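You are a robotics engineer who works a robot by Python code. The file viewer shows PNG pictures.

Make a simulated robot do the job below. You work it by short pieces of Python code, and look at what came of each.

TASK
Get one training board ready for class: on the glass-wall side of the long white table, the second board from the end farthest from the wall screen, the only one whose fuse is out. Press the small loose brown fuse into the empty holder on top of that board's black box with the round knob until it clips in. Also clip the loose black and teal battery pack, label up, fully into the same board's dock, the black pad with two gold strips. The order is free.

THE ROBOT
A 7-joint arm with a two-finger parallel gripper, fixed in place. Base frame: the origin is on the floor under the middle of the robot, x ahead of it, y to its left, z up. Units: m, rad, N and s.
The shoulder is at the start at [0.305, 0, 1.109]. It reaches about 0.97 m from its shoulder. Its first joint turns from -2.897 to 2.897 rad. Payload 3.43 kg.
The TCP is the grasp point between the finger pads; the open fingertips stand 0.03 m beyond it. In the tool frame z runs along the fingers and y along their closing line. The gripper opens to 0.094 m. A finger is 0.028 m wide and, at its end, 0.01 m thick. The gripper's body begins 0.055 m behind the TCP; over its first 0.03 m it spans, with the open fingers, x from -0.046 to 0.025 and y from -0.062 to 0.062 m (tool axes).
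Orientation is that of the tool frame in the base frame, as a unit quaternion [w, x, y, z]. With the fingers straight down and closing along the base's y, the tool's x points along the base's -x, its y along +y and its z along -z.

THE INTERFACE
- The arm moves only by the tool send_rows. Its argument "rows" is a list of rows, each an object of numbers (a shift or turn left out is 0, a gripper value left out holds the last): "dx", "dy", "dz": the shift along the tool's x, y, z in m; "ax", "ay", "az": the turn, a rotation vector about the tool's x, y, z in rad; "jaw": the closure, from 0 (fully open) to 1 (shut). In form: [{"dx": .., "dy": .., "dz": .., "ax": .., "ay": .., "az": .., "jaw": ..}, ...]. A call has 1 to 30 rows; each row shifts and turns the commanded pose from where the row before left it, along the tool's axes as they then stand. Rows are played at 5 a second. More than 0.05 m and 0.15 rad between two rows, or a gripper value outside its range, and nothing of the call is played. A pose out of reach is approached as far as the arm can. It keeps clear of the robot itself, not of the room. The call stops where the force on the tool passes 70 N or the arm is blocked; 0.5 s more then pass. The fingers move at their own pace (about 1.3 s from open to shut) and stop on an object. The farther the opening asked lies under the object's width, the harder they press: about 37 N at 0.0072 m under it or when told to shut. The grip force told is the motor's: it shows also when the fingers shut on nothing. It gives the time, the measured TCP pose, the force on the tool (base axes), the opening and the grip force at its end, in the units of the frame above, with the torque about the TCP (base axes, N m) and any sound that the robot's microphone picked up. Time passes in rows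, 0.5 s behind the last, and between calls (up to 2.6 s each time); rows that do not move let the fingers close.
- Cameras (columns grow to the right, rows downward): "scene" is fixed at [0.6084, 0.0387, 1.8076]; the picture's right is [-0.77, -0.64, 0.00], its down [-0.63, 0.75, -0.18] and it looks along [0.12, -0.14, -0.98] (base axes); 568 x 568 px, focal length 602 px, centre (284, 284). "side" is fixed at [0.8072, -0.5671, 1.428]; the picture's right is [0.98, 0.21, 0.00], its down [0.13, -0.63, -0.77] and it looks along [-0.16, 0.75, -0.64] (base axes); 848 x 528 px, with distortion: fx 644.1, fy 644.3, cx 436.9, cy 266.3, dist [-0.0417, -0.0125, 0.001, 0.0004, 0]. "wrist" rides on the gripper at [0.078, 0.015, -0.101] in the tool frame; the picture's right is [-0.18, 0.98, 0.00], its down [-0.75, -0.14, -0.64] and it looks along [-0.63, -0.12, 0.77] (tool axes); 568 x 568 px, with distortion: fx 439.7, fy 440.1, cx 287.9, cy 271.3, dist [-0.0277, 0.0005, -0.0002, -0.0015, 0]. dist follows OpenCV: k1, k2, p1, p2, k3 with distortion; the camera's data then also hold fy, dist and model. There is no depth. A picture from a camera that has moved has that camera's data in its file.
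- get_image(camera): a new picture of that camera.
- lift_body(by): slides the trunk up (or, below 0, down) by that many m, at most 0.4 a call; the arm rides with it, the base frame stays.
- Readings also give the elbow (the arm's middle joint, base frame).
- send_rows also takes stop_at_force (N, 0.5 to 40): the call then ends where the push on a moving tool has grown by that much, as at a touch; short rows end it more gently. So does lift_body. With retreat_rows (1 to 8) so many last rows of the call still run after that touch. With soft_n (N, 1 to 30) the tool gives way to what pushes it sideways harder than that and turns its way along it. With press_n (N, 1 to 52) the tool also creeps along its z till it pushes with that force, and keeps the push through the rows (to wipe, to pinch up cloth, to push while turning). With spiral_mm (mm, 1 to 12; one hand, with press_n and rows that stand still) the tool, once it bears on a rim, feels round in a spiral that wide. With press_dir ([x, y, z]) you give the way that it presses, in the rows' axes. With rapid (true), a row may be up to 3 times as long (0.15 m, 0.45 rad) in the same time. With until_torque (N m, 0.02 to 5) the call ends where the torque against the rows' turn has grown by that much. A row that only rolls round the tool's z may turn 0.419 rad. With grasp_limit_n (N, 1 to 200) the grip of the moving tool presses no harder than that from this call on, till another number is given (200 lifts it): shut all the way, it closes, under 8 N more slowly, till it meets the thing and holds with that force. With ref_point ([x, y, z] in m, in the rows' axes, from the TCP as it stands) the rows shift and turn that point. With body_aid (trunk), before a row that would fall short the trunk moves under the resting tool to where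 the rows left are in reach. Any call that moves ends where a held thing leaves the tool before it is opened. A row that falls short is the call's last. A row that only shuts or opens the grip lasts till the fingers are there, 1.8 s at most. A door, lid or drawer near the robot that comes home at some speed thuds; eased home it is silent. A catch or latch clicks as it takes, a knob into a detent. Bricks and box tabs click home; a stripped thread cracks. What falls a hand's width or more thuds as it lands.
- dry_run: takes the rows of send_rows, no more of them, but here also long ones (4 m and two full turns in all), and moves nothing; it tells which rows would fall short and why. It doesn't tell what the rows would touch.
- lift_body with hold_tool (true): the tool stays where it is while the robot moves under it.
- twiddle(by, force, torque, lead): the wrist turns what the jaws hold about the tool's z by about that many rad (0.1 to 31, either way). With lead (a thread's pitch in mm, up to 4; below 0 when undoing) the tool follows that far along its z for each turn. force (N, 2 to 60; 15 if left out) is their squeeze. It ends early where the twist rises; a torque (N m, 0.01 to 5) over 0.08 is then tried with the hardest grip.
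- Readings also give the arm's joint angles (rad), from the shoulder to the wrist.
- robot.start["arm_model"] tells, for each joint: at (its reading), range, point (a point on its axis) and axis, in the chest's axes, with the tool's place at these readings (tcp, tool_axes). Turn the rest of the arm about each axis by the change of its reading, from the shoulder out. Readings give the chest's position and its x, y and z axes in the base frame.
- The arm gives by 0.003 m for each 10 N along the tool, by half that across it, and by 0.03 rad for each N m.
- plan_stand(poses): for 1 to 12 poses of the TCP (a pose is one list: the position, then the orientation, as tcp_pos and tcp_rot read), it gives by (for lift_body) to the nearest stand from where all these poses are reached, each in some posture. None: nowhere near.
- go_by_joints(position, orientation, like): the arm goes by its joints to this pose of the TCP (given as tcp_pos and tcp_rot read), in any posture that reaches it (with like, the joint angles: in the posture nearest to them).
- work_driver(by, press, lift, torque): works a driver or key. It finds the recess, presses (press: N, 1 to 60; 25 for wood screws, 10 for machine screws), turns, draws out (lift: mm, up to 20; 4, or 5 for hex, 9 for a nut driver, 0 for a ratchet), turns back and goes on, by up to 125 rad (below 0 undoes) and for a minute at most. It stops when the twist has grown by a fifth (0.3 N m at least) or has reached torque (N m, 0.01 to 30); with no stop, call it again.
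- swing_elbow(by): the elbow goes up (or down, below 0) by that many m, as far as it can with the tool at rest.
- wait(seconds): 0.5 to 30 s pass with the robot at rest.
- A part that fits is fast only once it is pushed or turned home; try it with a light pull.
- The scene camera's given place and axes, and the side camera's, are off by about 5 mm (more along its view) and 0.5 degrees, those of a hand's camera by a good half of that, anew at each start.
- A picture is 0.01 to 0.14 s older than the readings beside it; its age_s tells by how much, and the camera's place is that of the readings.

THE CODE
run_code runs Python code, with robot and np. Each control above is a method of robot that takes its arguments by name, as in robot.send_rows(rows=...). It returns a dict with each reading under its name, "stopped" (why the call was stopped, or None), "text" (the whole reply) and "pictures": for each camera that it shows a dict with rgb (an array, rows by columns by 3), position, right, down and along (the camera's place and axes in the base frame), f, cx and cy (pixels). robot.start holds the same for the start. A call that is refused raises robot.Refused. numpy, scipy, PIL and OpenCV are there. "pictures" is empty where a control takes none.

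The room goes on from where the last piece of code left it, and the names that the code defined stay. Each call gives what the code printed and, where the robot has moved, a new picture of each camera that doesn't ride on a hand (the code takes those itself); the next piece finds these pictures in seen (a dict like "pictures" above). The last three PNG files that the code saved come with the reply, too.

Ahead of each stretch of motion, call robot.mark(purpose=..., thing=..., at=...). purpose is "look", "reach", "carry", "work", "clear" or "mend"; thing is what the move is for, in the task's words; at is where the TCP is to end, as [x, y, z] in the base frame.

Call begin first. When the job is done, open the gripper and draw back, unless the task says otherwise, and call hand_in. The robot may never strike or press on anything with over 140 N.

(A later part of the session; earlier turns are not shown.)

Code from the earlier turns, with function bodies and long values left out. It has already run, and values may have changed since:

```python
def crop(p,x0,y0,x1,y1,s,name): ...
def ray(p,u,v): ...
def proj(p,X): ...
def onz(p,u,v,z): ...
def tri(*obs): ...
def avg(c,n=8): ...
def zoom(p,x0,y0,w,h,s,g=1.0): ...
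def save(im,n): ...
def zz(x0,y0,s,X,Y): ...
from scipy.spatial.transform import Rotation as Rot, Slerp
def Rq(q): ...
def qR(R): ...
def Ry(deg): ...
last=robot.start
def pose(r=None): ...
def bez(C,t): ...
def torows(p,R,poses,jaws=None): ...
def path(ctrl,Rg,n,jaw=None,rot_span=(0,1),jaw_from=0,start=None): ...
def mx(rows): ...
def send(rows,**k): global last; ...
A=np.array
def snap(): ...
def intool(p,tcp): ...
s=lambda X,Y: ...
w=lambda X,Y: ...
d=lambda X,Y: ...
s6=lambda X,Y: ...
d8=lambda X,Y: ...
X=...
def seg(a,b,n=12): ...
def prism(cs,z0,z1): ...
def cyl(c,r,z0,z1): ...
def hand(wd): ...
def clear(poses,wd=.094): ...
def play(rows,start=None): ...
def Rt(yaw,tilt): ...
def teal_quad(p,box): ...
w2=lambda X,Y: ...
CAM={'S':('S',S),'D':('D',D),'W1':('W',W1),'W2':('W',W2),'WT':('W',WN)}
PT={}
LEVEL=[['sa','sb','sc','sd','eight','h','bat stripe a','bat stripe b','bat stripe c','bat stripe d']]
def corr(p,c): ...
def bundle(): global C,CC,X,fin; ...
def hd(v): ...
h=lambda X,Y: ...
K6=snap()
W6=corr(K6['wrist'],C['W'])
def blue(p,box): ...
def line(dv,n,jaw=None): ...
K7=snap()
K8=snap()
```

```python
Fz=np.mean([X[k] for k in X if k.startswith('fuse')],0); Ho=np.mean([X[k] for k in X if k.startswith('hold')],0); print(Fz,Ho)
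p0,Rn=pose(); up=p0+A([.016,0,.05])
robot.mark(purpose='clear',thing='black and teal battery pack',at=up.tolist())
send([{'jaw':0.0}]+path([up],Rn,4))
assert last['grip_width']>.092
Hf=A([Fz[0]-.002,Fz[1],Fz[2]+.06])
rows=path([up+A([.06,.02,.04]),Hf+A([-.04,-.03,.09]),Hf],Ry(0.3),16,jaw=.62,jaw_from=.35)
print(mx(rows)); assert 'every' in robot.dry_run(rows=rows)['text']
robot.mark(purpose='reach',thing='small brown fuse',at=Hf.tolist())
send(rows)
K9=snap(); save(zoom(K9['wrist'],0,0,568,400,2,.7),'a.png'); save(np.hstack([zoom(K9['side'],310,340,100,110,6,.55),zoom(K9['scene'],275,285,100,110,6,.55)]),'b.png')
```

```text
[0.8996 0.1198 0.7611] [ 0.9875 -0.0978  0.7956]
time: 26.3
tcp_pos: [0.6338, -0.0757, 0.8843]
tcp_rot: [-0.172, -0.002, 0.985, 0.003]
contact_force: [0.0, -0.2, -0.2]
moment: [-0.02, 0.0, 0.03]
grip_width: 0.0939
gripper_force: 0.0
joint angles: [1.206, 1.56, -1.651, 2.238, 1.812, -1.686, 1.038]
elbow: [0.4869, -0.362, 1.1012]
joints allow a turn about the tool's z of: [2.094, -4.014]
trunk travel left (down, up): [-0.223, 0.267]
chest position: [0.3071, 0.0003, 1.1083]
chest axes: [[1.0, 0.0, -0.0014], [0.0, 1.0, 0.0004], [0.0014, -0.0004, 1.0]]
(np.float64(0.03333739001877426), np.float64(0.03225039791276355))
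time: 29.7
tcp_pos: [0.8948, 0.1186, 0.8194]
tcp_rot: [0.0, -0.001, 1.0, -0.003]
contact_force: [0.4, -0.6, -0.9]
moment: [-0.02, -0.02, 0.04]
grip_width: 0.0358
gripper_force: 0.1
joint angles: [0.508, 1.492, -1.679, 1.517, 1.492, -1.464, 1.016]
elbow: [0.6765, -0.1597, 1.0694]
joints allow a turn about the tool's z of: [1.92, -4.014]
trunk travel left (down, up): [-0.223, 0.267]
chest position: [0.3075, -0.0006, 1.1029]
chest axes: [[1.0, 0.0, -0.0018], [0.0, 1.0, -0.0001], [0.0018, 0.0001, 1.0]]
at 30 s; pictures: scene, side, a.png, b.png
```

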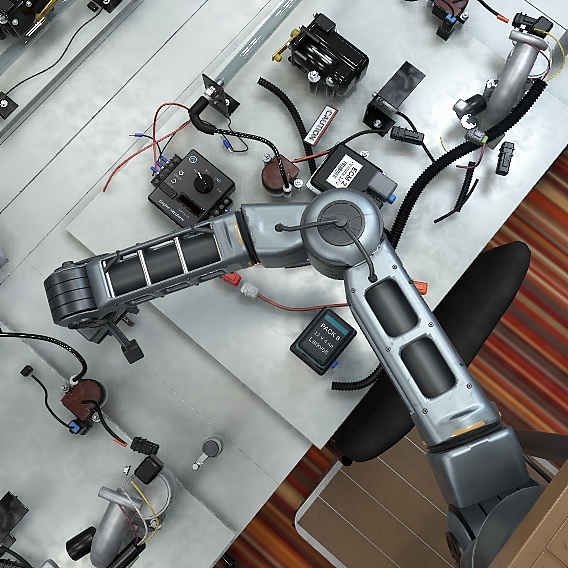

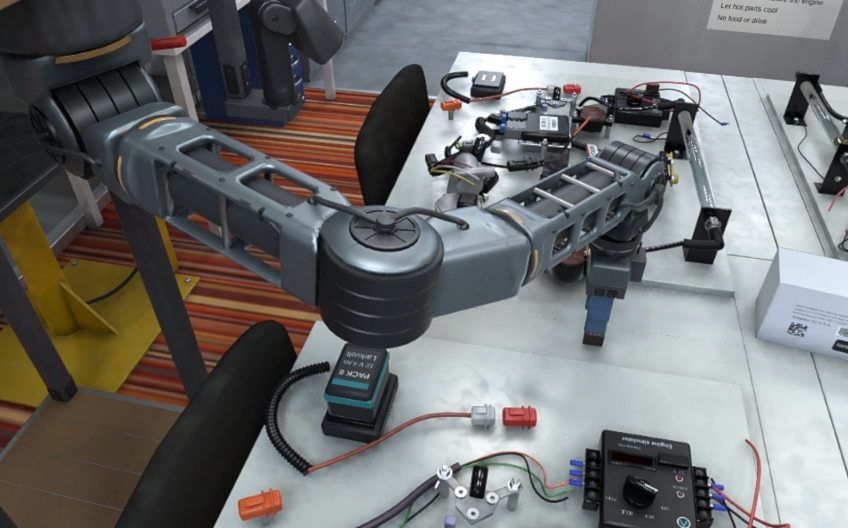

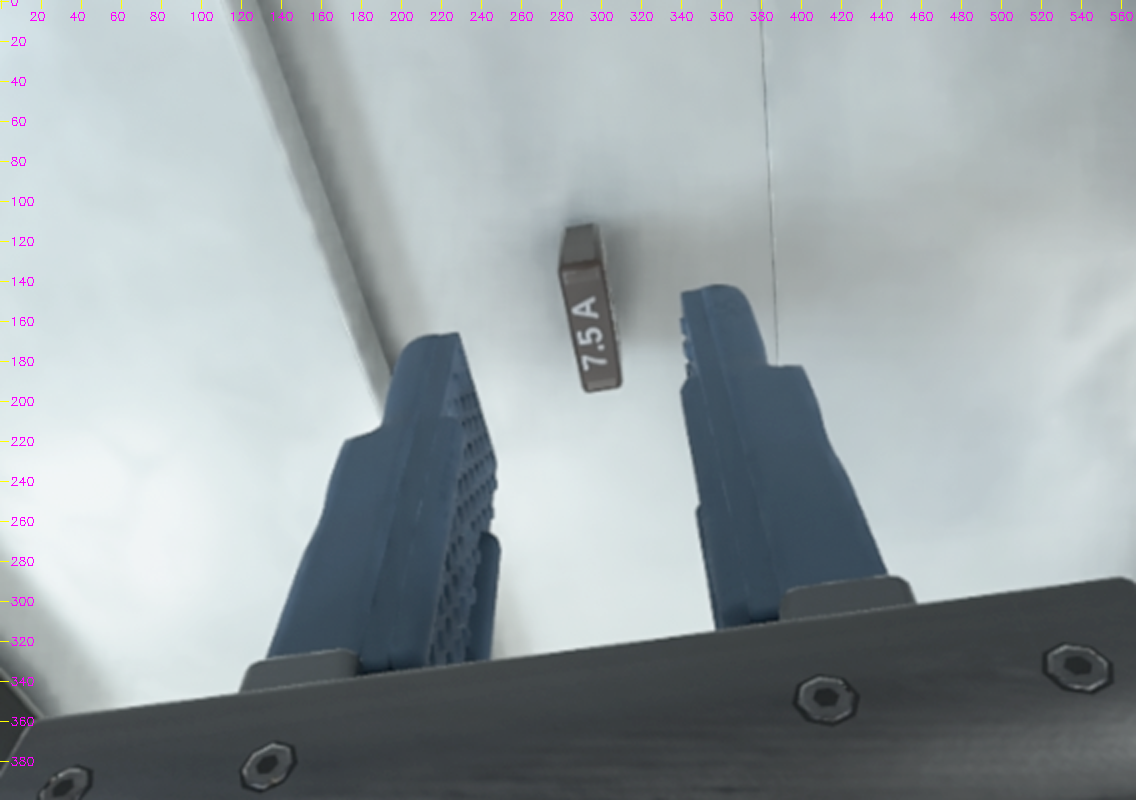

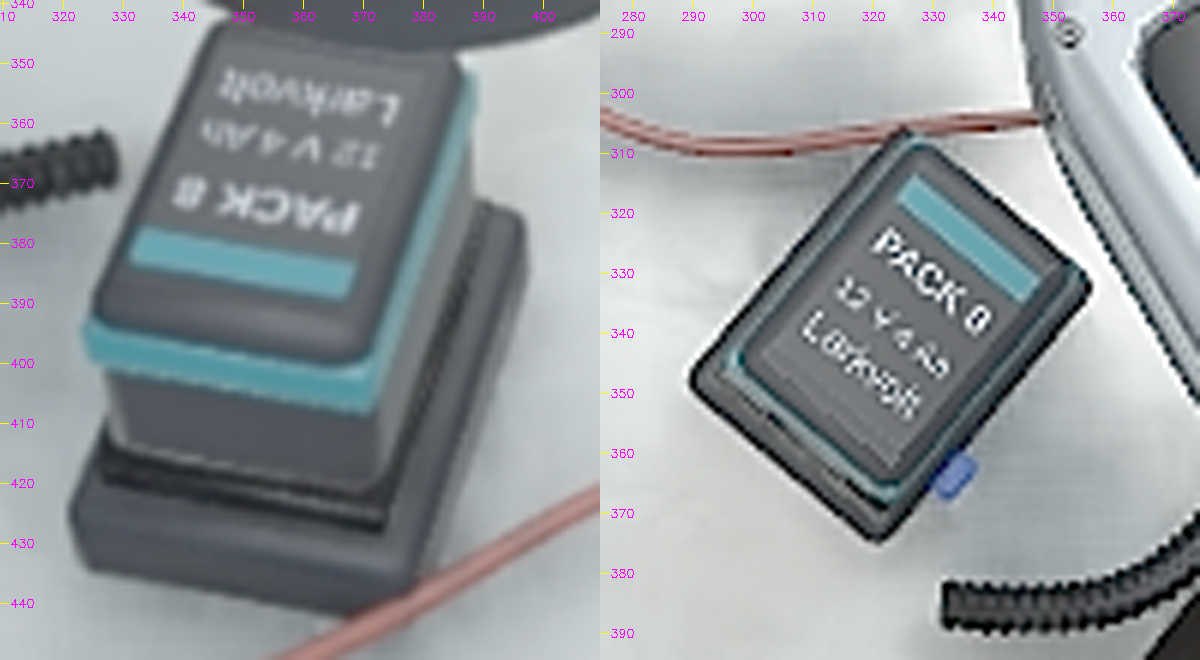

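```python
W9=K9['wrist']; CAM['W9']=('W',W9)
for k,q in zip(['fuse -x-y','fuse -x+y','fuse +x+y','fuse +x-y'],[(558,267),(603,260),(623,386),(582,393)]): PT[k].append(('W9',h(*q),1.0))
LEVEL+=[[k for k in PT if k.startswith(n)] for n in('fuse','hold','dock')]
bundle()
for k in X:
    if k[:4] in('fuse','hold'): print(k,X[k])
Fz=np.mean([X[k] for k in X if k.startswith('fuse')],0); Ho=np.mean([X[k] for k in X if k.startswith('hold')],0); print(Fz,Ho)
q=A([onz(CC['W9'],*h(*q),Fz[2]) for q in [(558,267),(603,260),(623,386),(582,393)]]); print(q.mean(0),hd(q[2]+q[3]-q[0]-q[1]))
o,r_=ray(CC['W9'],*h(582,224)); print('foot',o+r_*(q[:2,0].mean()-o[0])/r_[0])
print('tips',[onz(CC['WT'],*h(*a),.03) for a in[(459,332),(681,293),(497,462)]])
print('tips base',[onz(CC['W9'],*h(*a),pose()[0][2]-.03) for a in[(459,332),(681,293),(497,462)]])
print(intool(W9,K9['tcp'])['position'])
save(zoom(W9,255,100,90,110,9,.7),'a.png')
```

```text
rms 0.36261980754056244 {'S': array([ 0.0004,  0.0015, -0.0011, -0.0048,  0.0024, -0.0023]), 'D': array([ 0.0021, -0.001 ,  0.0081,  0.0018,  0.0059, -0.0008]), 'W': array([-0.0003,  0.0033, -0.0007, -0.0032, -0.0017, -0.0016])} [ 0.      0.0004 -0.0002]
[[ 0.0004 -0.     -0.0001  0.0001  0.0003  0.0003]
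 [-0.0002  0.0005  0.0003 -0.0005 -0.0001 -0.0003]
 [-0.0006 -0.      0.0001  0.     -0.0005 -0.    ]
 [ 0.0007 -0.0001 -0.0002  0.0001  0.0004 -0.    ]
 [-0.0002 -0.      0.0001  0.     -0.0002 -0.0001]
 [-0.0001 -0.0002 -0.      0.0002 -0.0001 -0.    ]]
fuse +x+y [0.9139 0.1239 0.7617]
fuse +x-y [0.9138 0.1155 0.7617]
fuse -x-y [0.8861 0.1157 0.7617]
fuse -x+y [0.8863 0.1243 0.7617]
hold +x+y [ 1.0042 -0.0918  0.7961]
hold +x-y [ 1.0042 -0.1039  0.7961]
hold -x-y [ 0.972  -0.1044  0.796 ]
hold -x+y [ 0.9721 -0.092   0.7961]
[0.9001 0.1198 0.7617] [ 0.9881 -0.098   0.796 ]
[0.9001 0.1198 0.7617] -0.898772983848418
foot [0.8863 0.1203 0.7412]
tips [array([ 0.0134, -0.0182,  0.03  ]), array([0.0135, 0.0188, 0.03  ]), array([-0.0132, -0.0184,  0.03  ])]
tips base [array([0.883 , 0.1004, 0.7894]), array([0.8827, 0.1373, 0.7894]), array([0.9095, 0.1003, 0.7894])]
[ 0.0757  0.0147 -0.1012]
at 30 s; pictures: a.png
```

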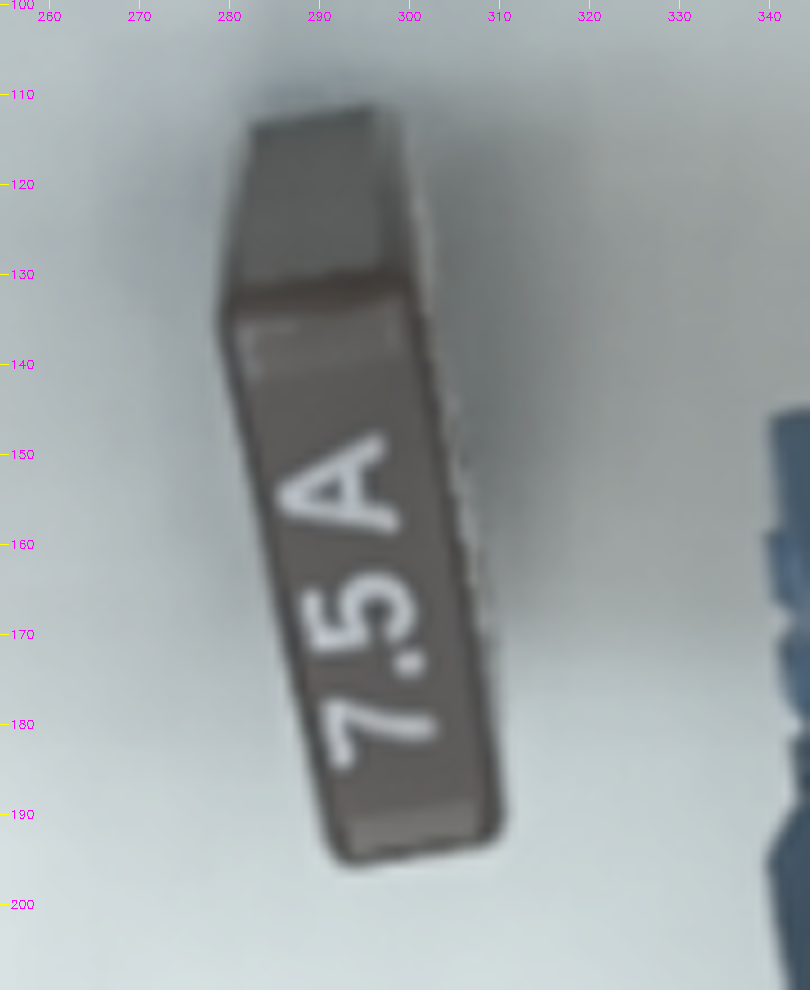

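```python
p0,Rn=pose(); sh=A([.0039,.001,0]); g=p0+sh+A([0,0,-.0412]); Rg=Rot.from_euler('z',-1.0,degrees=True)*Rn
robot.mark(purpose='reach',thing='small brown fuse',at=g.tolist())
r=send(path([p0+sh+A([0,0,-.015]),g],Rg,7,jaw=.75)+[{}, {'jaw':1.0}])
K10=snap(); save(zoom(K10['wrist'],180,100,230,240,4,.7),'a.png'); save(zoom(K10['side'],555,290,80,70,10,.7),'b.png')
```

```text
time: 32.1
tcp_pos: [0.9003, 0.1188, 0.7803]
tcp_rot: [0.0, 0.007, 1.0, -0.001]
contact_force: [-0.5, 0.5, 0.1]
mean force: [0.07, -0.11, 0.05]
moment: [-0.02, -0.01, 0.0]
grip_width: 0.0079
gripper_force: 37.0
joint angles: [0.492, 1.436, -1.719, 1.466, 1.449, -1.41, 1.009]
elbow: [0.6755, -0.1547, 1.0482]
joints allow a turn about the tool's z of: [2.269, -4.014]
trunk travel left (down, up): [-0.223, 0.267]
chest position: [0.3071, -0.0006, 1.1076]
chest axes: [[1.0, 0.0, -0.0017], [0.0, 1.0, -0.0001], [0.0017, 0.0001, 1.0]]
at 32 s; pictures: scene, side, a.png, b.png
```

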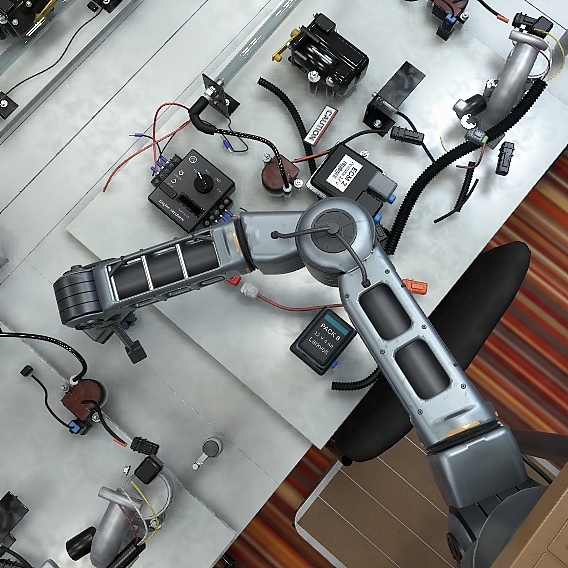

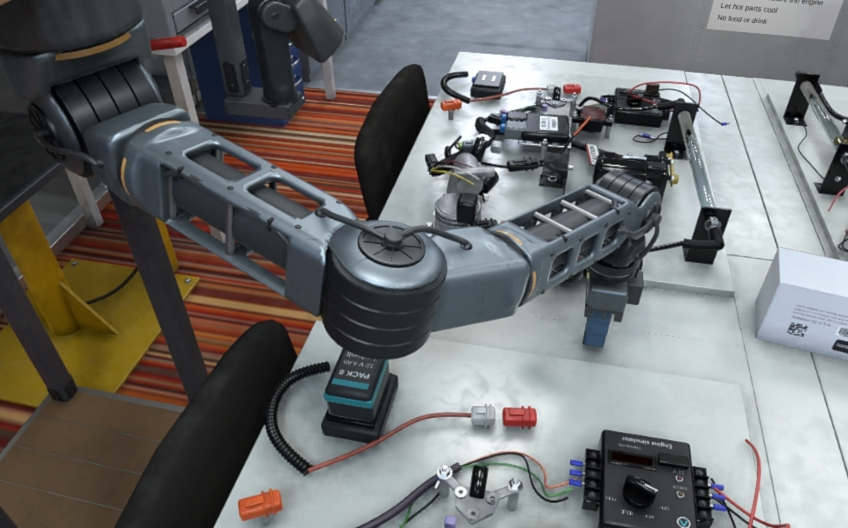

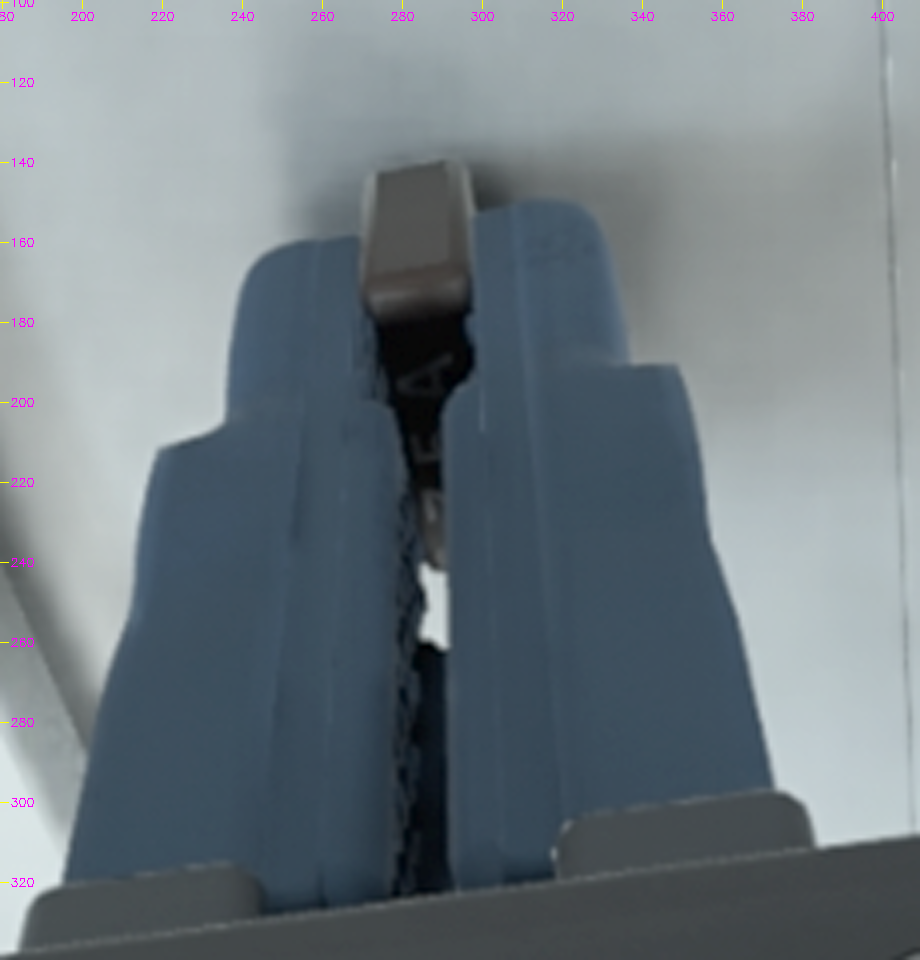

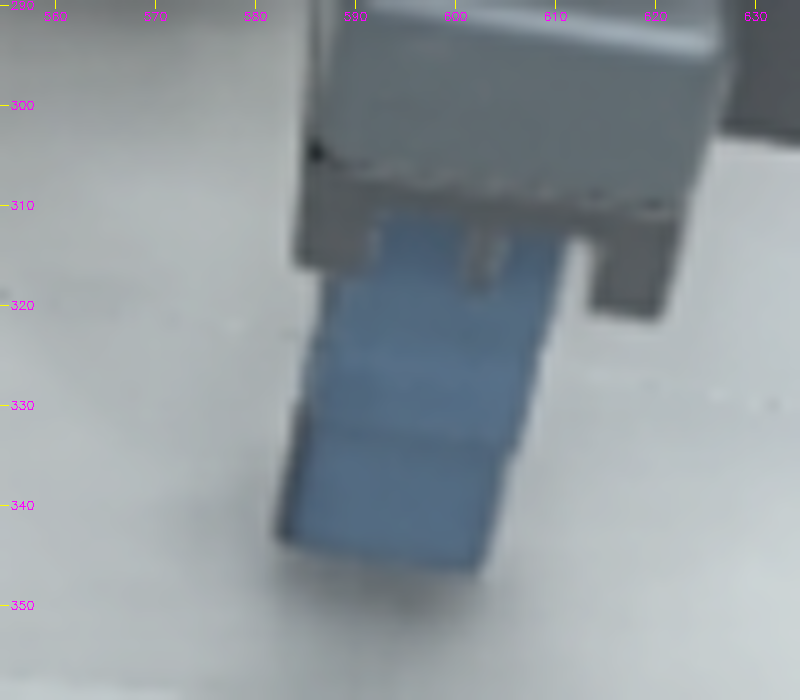

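```python
p0,Rn=pose()
Hh=p0+A([Ho[0]-Fz[0],Ho[1]-Fz[1],Ho[2]-.7412+.035])
rows=path([p0+A([0,0,.08]),Hh+A([-.02,.05,.04]),Hh],Rot.from_euler('z',1.1,degrees=True)*Rn,16,rot_span=(.15,1))
print(Hh,mx(rows)); assert 'every' in robot.dry_run(rows=rows)['text']
robot.mark(purpose='carry',thing='small brown fuse',at=Hh.tolist())
send(rows)
K11=snap(); save(zoom(K11['wrist'],0,0,568,400,2,.6),'a.png'); save(zoom(K11['wrist'],225,70,120,125,8,.5),'b.png'); save(zoom(K11['side'],630,390,90,90,10,.6),'c.png')
```

```text
[ 0.9884 -0.0991  0.8701] (np.float64(0.02633416283804732), np.float64(0.0021064664283318556))
time: 35.8
tcp_pos: [0.9909, -0.0977, 0.8695]
tcp_rot: [0.001, -0.002, 1.0, -0.002]
contact_force: [0.3, -0.3, 0.0]
moment: [0.01, -0.04, 0.01]
grip_width: 0.0079
gripper_force: 37.5
joint angles: [0.653, 1.548, -1.623, 1.093, 1.567, -1.511, 0.438]
elbow: [0.6483, -0.2116, 1.0967]
joints allow a turn about the tool's z of: [2.443, -3.316]
trunk travel left (down, up): [-0.223, 0.267]
chest position: [0.3071, -0.001, 1.108]
chest axes: [[1.0, 0.0, -0.0018], [0.0, 1.0, 0.0002], [0.0018, -0.0002, 1.0]]
at 36 s; pictures: scene, side, a.png, b.png, c.png
```

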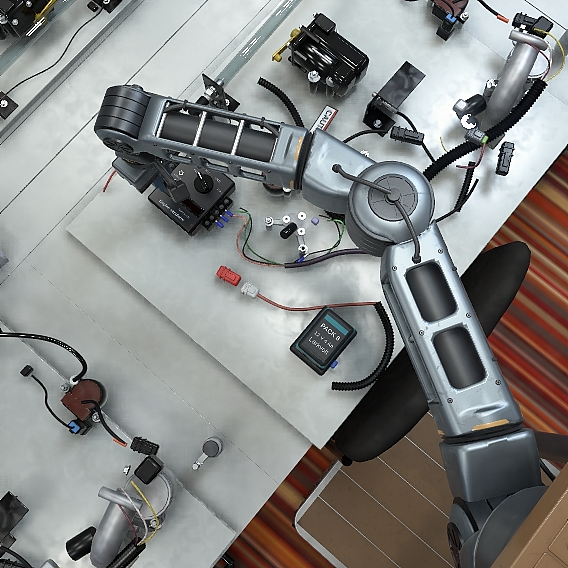

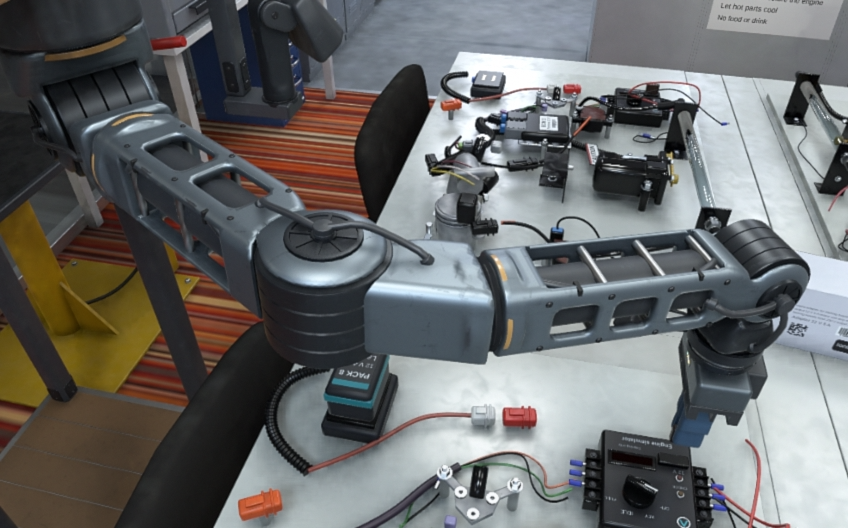

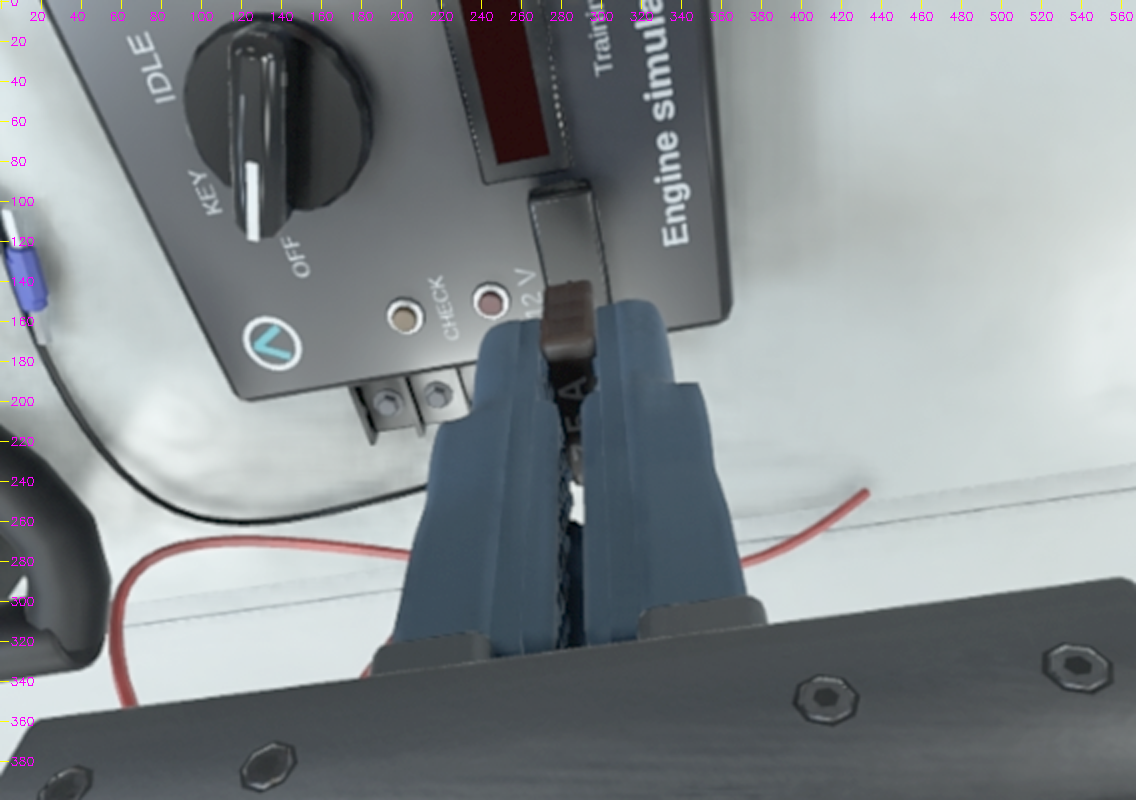

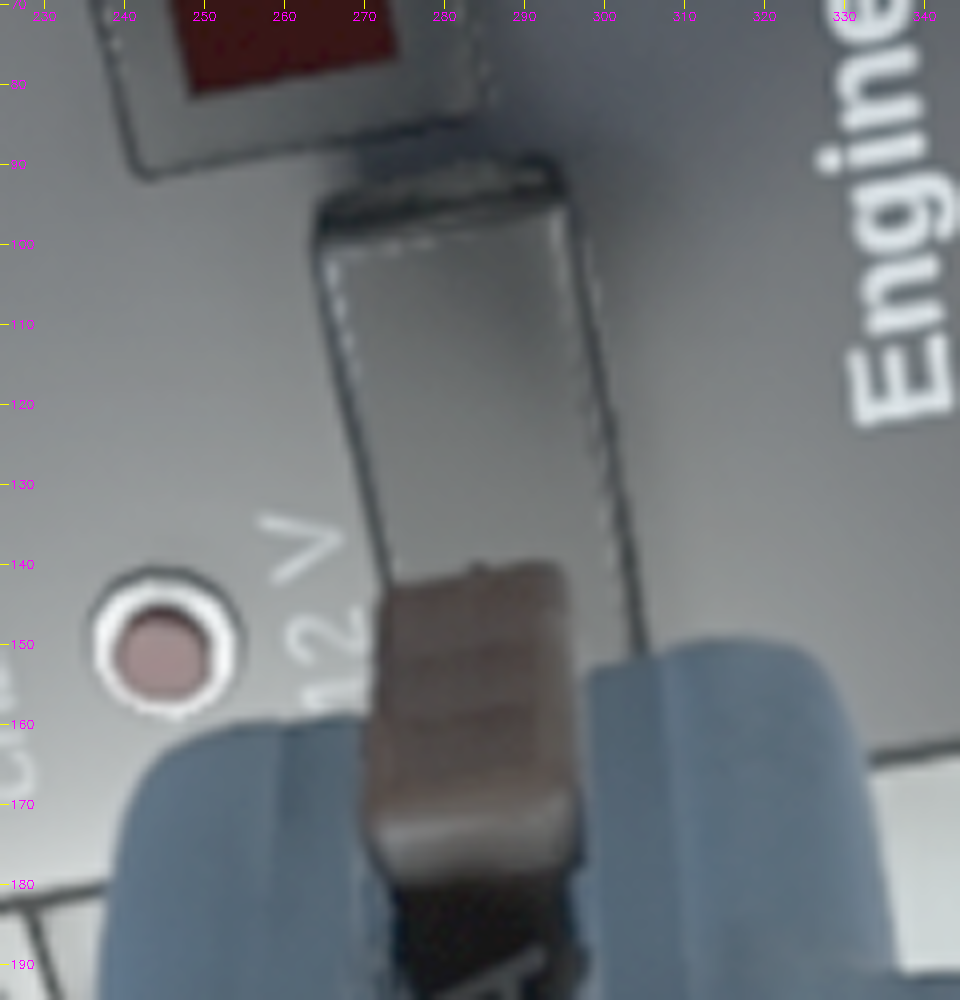

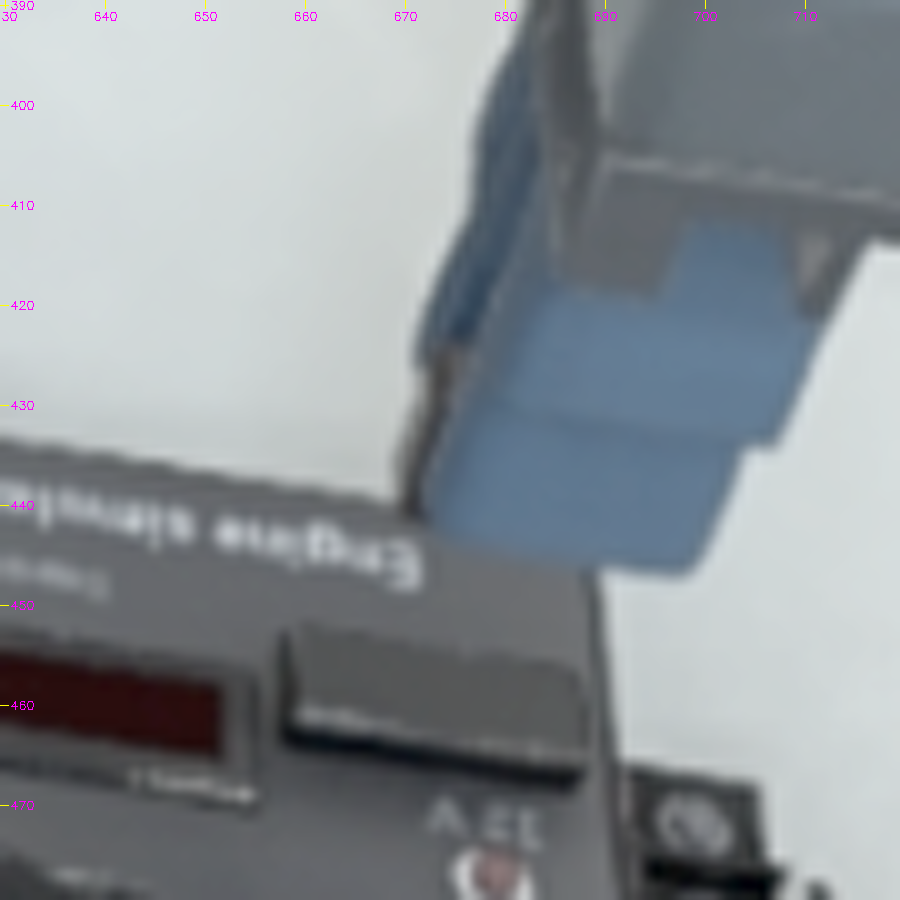

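```python
W11=K11['wrist']; CAM['W11']=('W',W11); e=lambda X,Y:zz(225,70,8,X,Y)
PT['hold -x-y'].append(('W11',e(308,232),1.0)); PT['hold -x+y'].append(('W11',e(572,195),1.0)); PT['led'].append(('W11',e(163,648),1.2))
bundle()
Ho=np.mean([X[k] for k in X if k.startswith('hold')],0); print(Ho)
Wc=CC['W11']; q=A([onz(Wc,*e(*a),Ho[2]) for a in[(308,232),(572,195),(384,580),(651,655)]]); print(q,q[:2].mean(0)+[.016,0,0],hd(q[2]-q[0]),hd(q[3]-q[1]))
print('box edge',hd(onz(Wc,*h(232,390),.791)-onz(Wc,*h(52,20),.791)))
W10=corr(K10['wrist'],C['W'])
print('K10 foot',onz(W10,*e(474,571),.7412),onz(W10,*e(472,835),.7612))
zf=.7412+.5*(Wc['position'][2]-W10['position'][2])+.5*(K11['tcp'][0][2]-K10['tcp'][0][2])
print('foot',onz(Wc,*e(474,571),zf)+[.014,0,0],onz(Wc,*e(472,835),zf+.02)+[.014,0,0],onz(Wc,*h(577,484),zf+.02)-[.014,0,0])
print(hd(-pose()[1].apply([1,0,0])),pose()[1].apply([0,0,1]))
```

```text
rms 0.3659701174915539 {'S': array([ 0.0008,  0.0023, -0.0027, -0.0039,  0.0024, -0.0016]), 'D': array([ 0.0021, -0.001 ,  0.0066,  0.0016,  0.0058, -0.0005]), 'W': array([-0.0002,  0.0032, -0.0005, -0.0028, -0.0018, -0.0016])} [ 0.      0.0003 -0.0001]
[[ 0.0004 -0.     -0.0001  0.      0.0003  0.0003]
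 [-0.0001  0.0005  0.0003 -0.0006 -0.     -0.0002]
 [-0.0006  0.      0.0001 -0.     -0.0005 -0.    ]
 [ 0.0007 -0.0002 -0.0002  0.0001  0.0004 -0.    ]
 [-0.0004 -0.0001  0.      0.0001 -0.0004 -0.0001]
 [-0.0001 -0.     -0.      0.     -0.0001 -0.0001]
 [ 0.0002 -0.0001 -0.      0.0002  0.0002  0.0001]]
[ 0.9885 -0.0987  0.796 ]
[[ 0.9722 -0.1056  0.796 ]
 [ 0.9727 -0.0923  0.796 ]
 [ 0.9907 -0.1056  0.796 ]
 [ 0.9974 -0.0923  0.796 ]] [ 0.9884 -0.0989  0.796 ] 0.006741131867714148 0.0839598494457883
box edge -0.23752618185934954
K10 foot [0.8856 0.1199 0.7412] [0.8875 0.1196 0.7612]
foot [ 0.9901 -0.0974  0.8308] [ 0.9919 -0.0976  0.8508] [ 0.9896 -0.1009  0.8508]
0.2294113046104662 [ 0.002 -0.004 -1.   ]
at 36 s; pictures: none, as the robot has not moved
```

```python
p0,Rn=pose(); sh=A([-.0021,-.0014,0]); g=p0+sh+A([0,0,-.029])
robot.mark(purpose='carry',thing='small brown fuse',at=g.tolist())
send(path([p0+sh+A([0,0,-.012]),g],Rot.from_euler('z',-.2,degrees=True)*Rn,6))
K12=snap(); save(zoom(K12['wrist'],225,100,120,110,8,.5),'b.png'); save(zoom(K12['side'],630,400,90,90,10,.6),'c.png')
```

```text
time: 37.3
tcp_pos: [0.9875, -0.0983, 0.8425]
tcp_rot: [0.001, -0.002, 1.0, -0.003]
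contact_force: [0.6, -0.4, 0.4]
moment: [0.03, 0.02, 0.0]
grip_width: 0.0079
gripper_force: 37.2
joint angles: [0.66, 1.508, -1.634, 1.101, 1.536, -1.484, 0.442]
elbow: [0.6474, -0.2142, 1.0797]
joints allow a turn about the tool's z of: [2.443, -3.316]
trunk travel left (down, up): [-0.223, 0.267]
chest position: [0.3071, -0.0009, 1.108]
chest axes: [[1.0, 0.0, -0.0018], [0.0, 1.0, 0.0002], [0.0018, -0.0002, 1.0]]
at 37 s; pictures: scene, side, b.png, c.png
```

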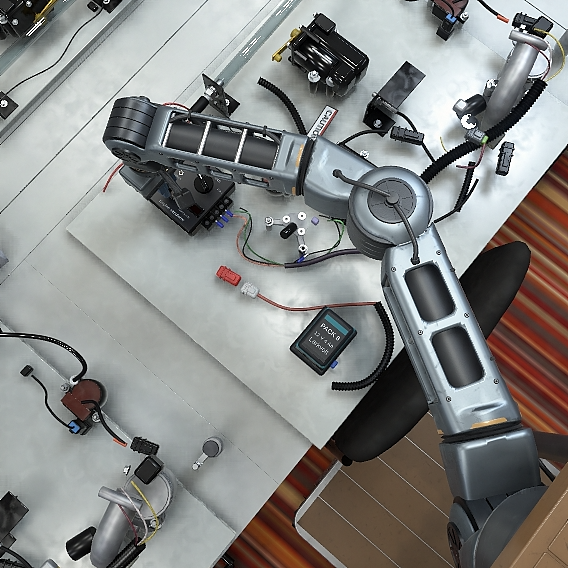

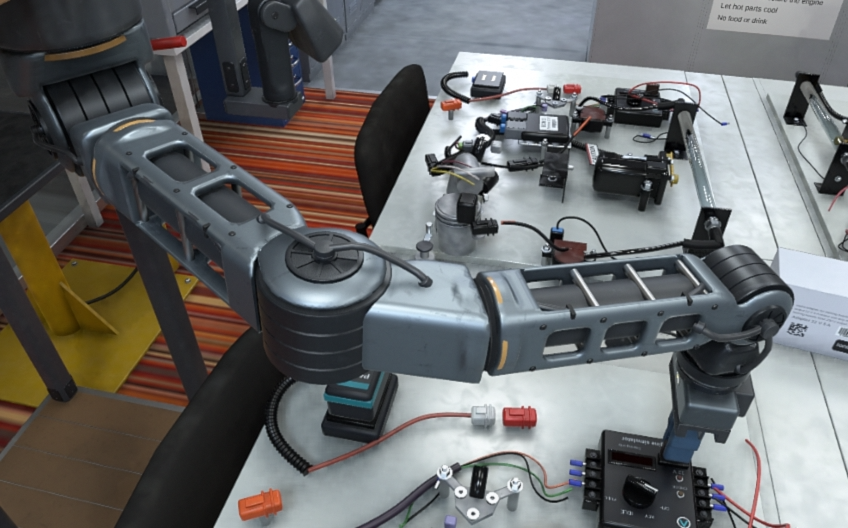

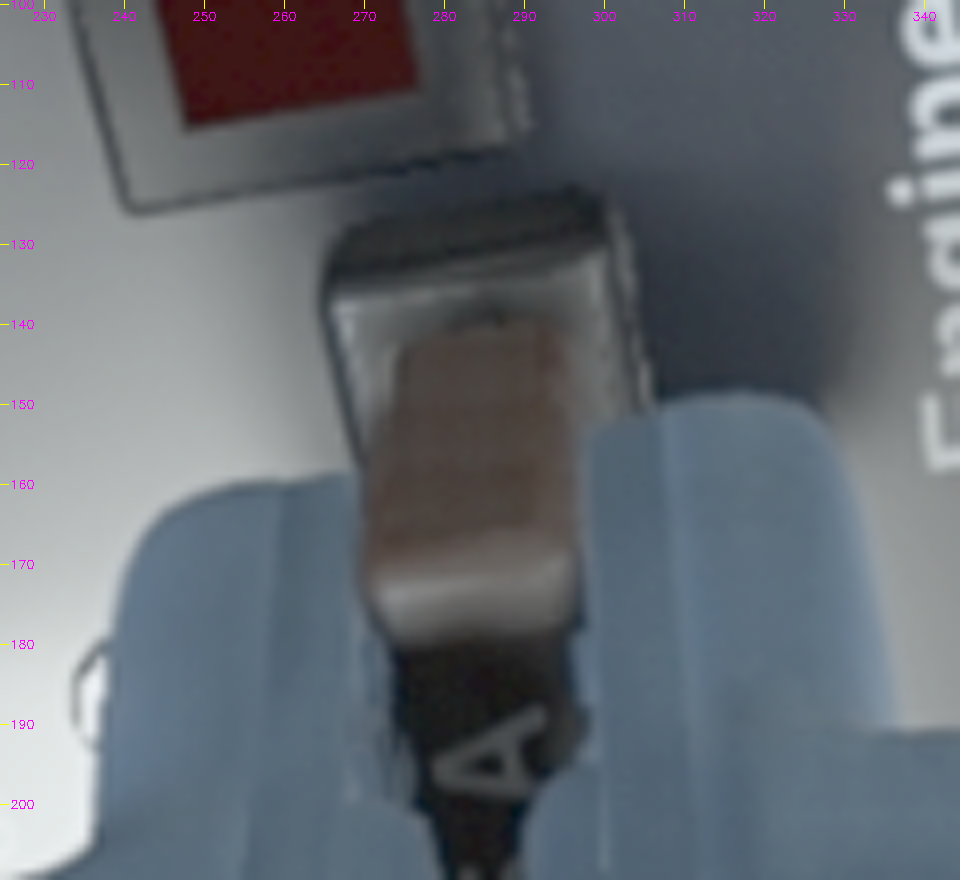

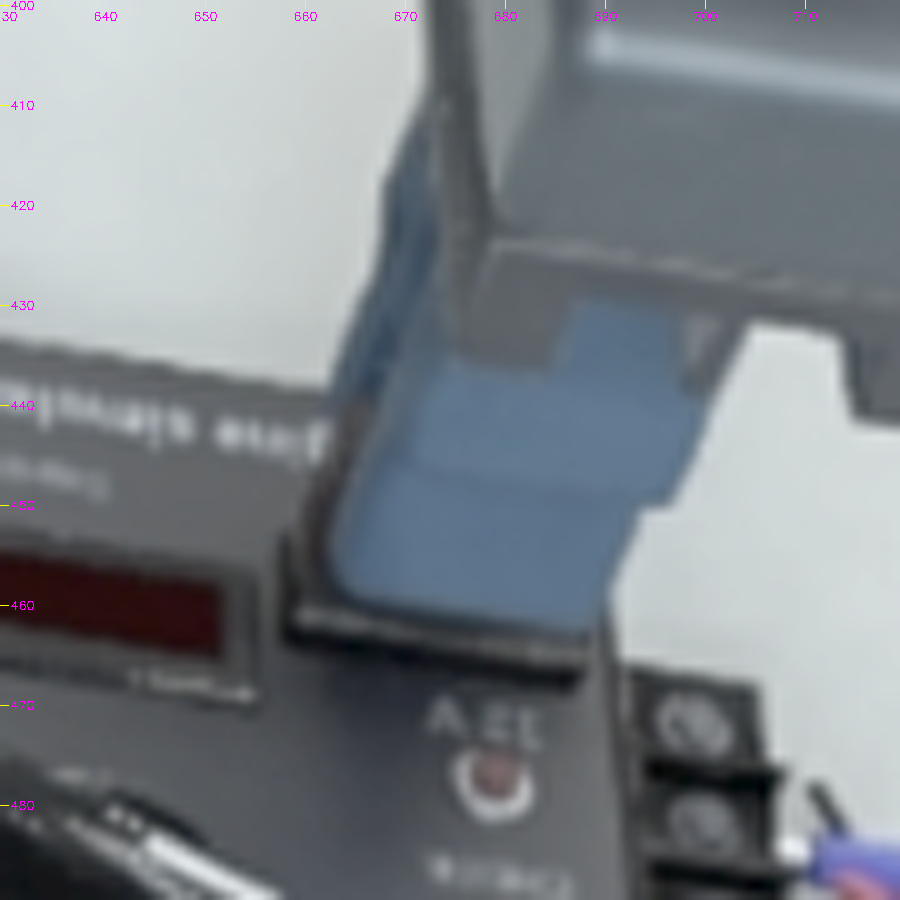

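```python
W12=corr(K12['wrist'],C['W']); e2=lambda X,Y:zz(225,100,8,X,Y)
q=A([onz(W12,*e2(*a),Ho[2]) for a in[(317,278),(627,236)]]); hc=q.mean(0)+[.016,0,0]
zf2=zf+W12['position'][2]-Wc['position'][2]
print(q,hc,zf2,onz(W12,*e2(480,328),zf2)+[.0143,0,0])
print(tri((W12,*e2(186,130)),(Wc,*e(190,100))),tri((W12,*e2(421,91)),(Wc,*e(399,59))))
```

```text
[[ 0.9728 -0.106   0.796 ]
 [ 0.9733 -0.0921  0.796 ]] [ 0.989 -0.099  0.796] 0.8031917342161303 [ 0.9875 -0.0986  0.8032]
(array([ 0.9633, -0.1091,  0.8015]), [0.0001, 0.0001]) (array([ 0.9625, -0.0989,  0.8041]), [0.0001, 0.0001])
at 37 s; pictures: none, as the robot has not moved
```

```python
robot.mark(purpose='work',thing='fuse into the holder',at=[.9883,-.0986,.836])
r=send(line([.0008,-.0003,-.002],1)+line([0,0,-.018],12),stop_at_force=22)
K13=snap(); save(zoom(K13['wrist'],225,100,120,110,8,.5),'b.png'); save(zoom(K13['side'],630,400,90,90,10,.6),'c.png')
```

```text
time: 39.9
tcp_pos: [0.9888, -0.0997, 0.8366]
tcp_rot: [-0.001, -0.002, 1.0, 0.0]
contact_force: [-1.1, -1.5, 0.8]
moment: [-0.01, -0.01, 0.01]
grip_width: 0.0079
gripper_force: 37.2
joint angles: [0.649, 1.496, -1.625, 1.077, 1.529, -1.487, 0.428]
elbow: [0.6449, -0.2127, 1.0779]
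joints allow a turn about the tool's z of: [2.618, -3.316]
trunk travel left (down, up): [-0.224, 0.266]
chest position: [0.3071, -0.0011, 1.1079]
chest axes: [[1.0, 0.0, -0.0017], [0.0, 1.0, 0.0003], [0.0017, -0.0003, 1.0]]
heard: snap
stopped in row 10: the force on the tool changed by as much as was asked; the commanded pose now lies on the row's line, as far along as the tool got
at 40 s; pictures: scene, side, b.png, c.png
```

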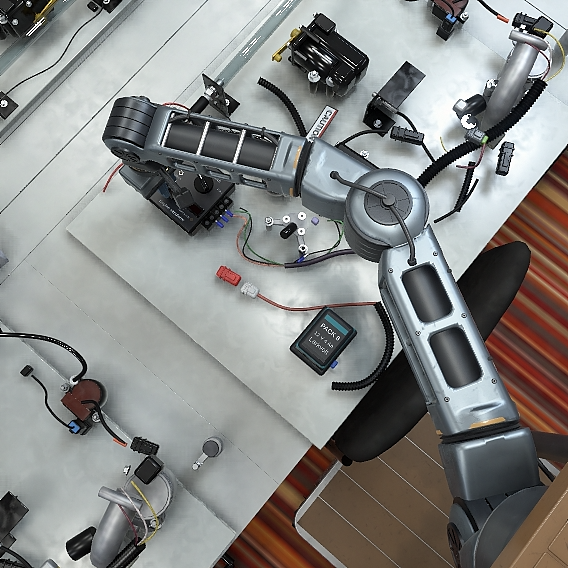

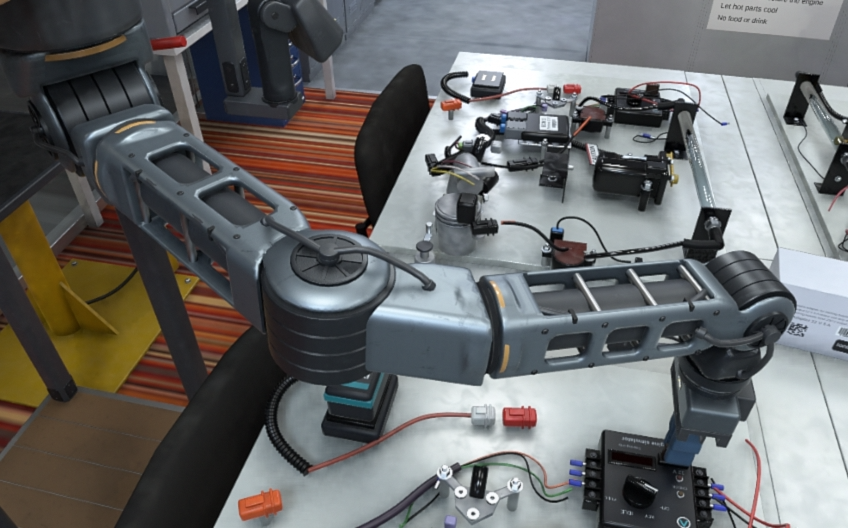

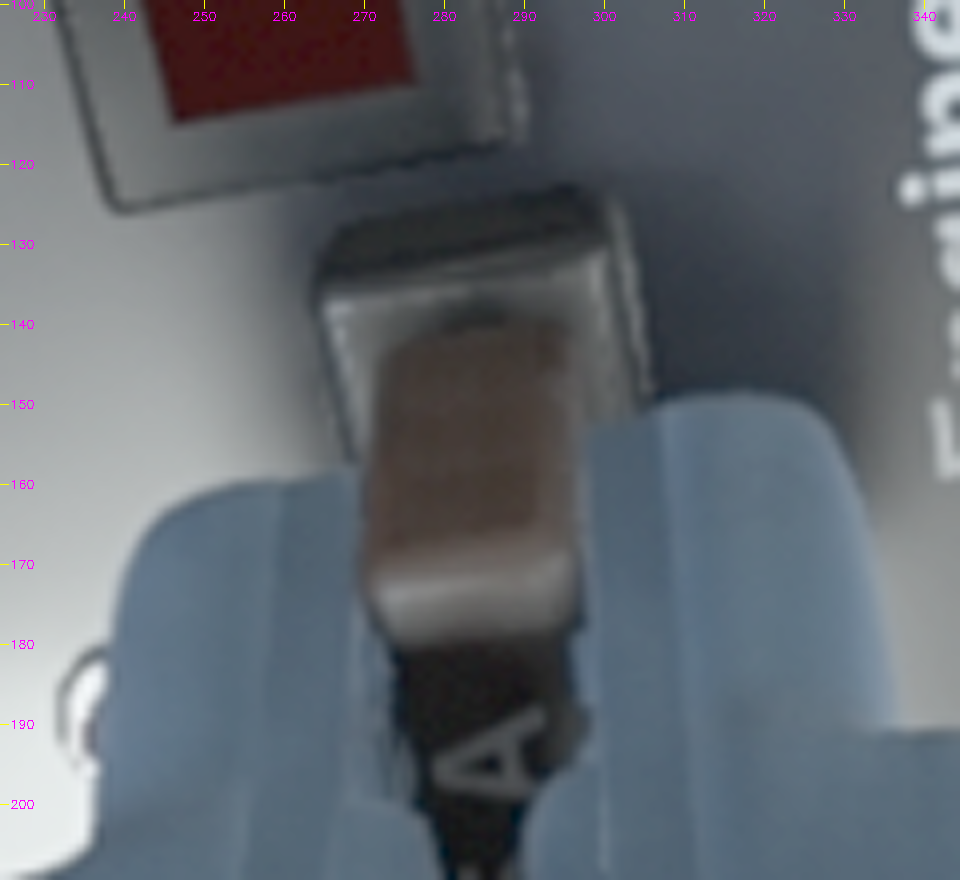

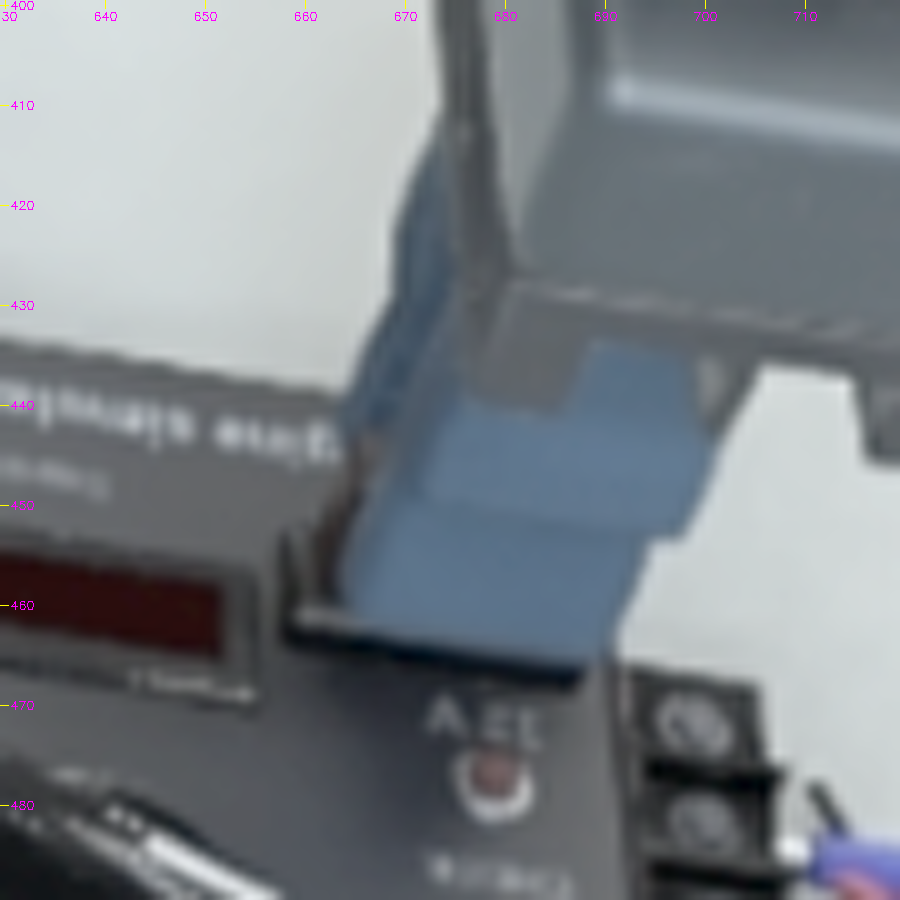

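```python
robot.mark(purpose='work',thing='fuse, light pull to check the clip',at=[.9888,-.0997,.838])
r=send(line([0,0,.0048],8),stop_at_force=5)
K14=snap(); save(np.hstack([zoom(K13['wrist'],245,105,80,90,7,.5),zoom(K14['wrist'],245,105,80,90,7,.5)]),'b.png')
```

```text
time: 41.5
tcp_pos: [0.9887, -0.0997, 0.8366]
tcp_rot: [0.001, -0.003, 1.0, 0.001]
contact_force: [2.9, 0.1, -1.3]
moment: [0.01, -0.09, -0.01]
grip_width: 0.0079
gripper_force: 37.0
joint angles: [0.653, 1.494, -1.623, 1.082, 1.525, -1.487, 0.429]
elbow: [0.6502, -0.2097, 1.0762]
joints allow a turn about the tool's z of: [2.618, -3.316]
trunk travel left (down, up): [-0.223, 0.267]
chest position: [0.3073, -0.001, 1.108]
chest axes: [[1.0, 0.0, -0.0018], [0.0, 1.0, 0.0003], [0.0018, -0.0003, 1.0]]
stopped in row 5: the force on the tool changed by as much as was asked; the commanded pose now lies on the row's line, as far along as the tool got
at 41 s; pictures: scene, side, b.png
```

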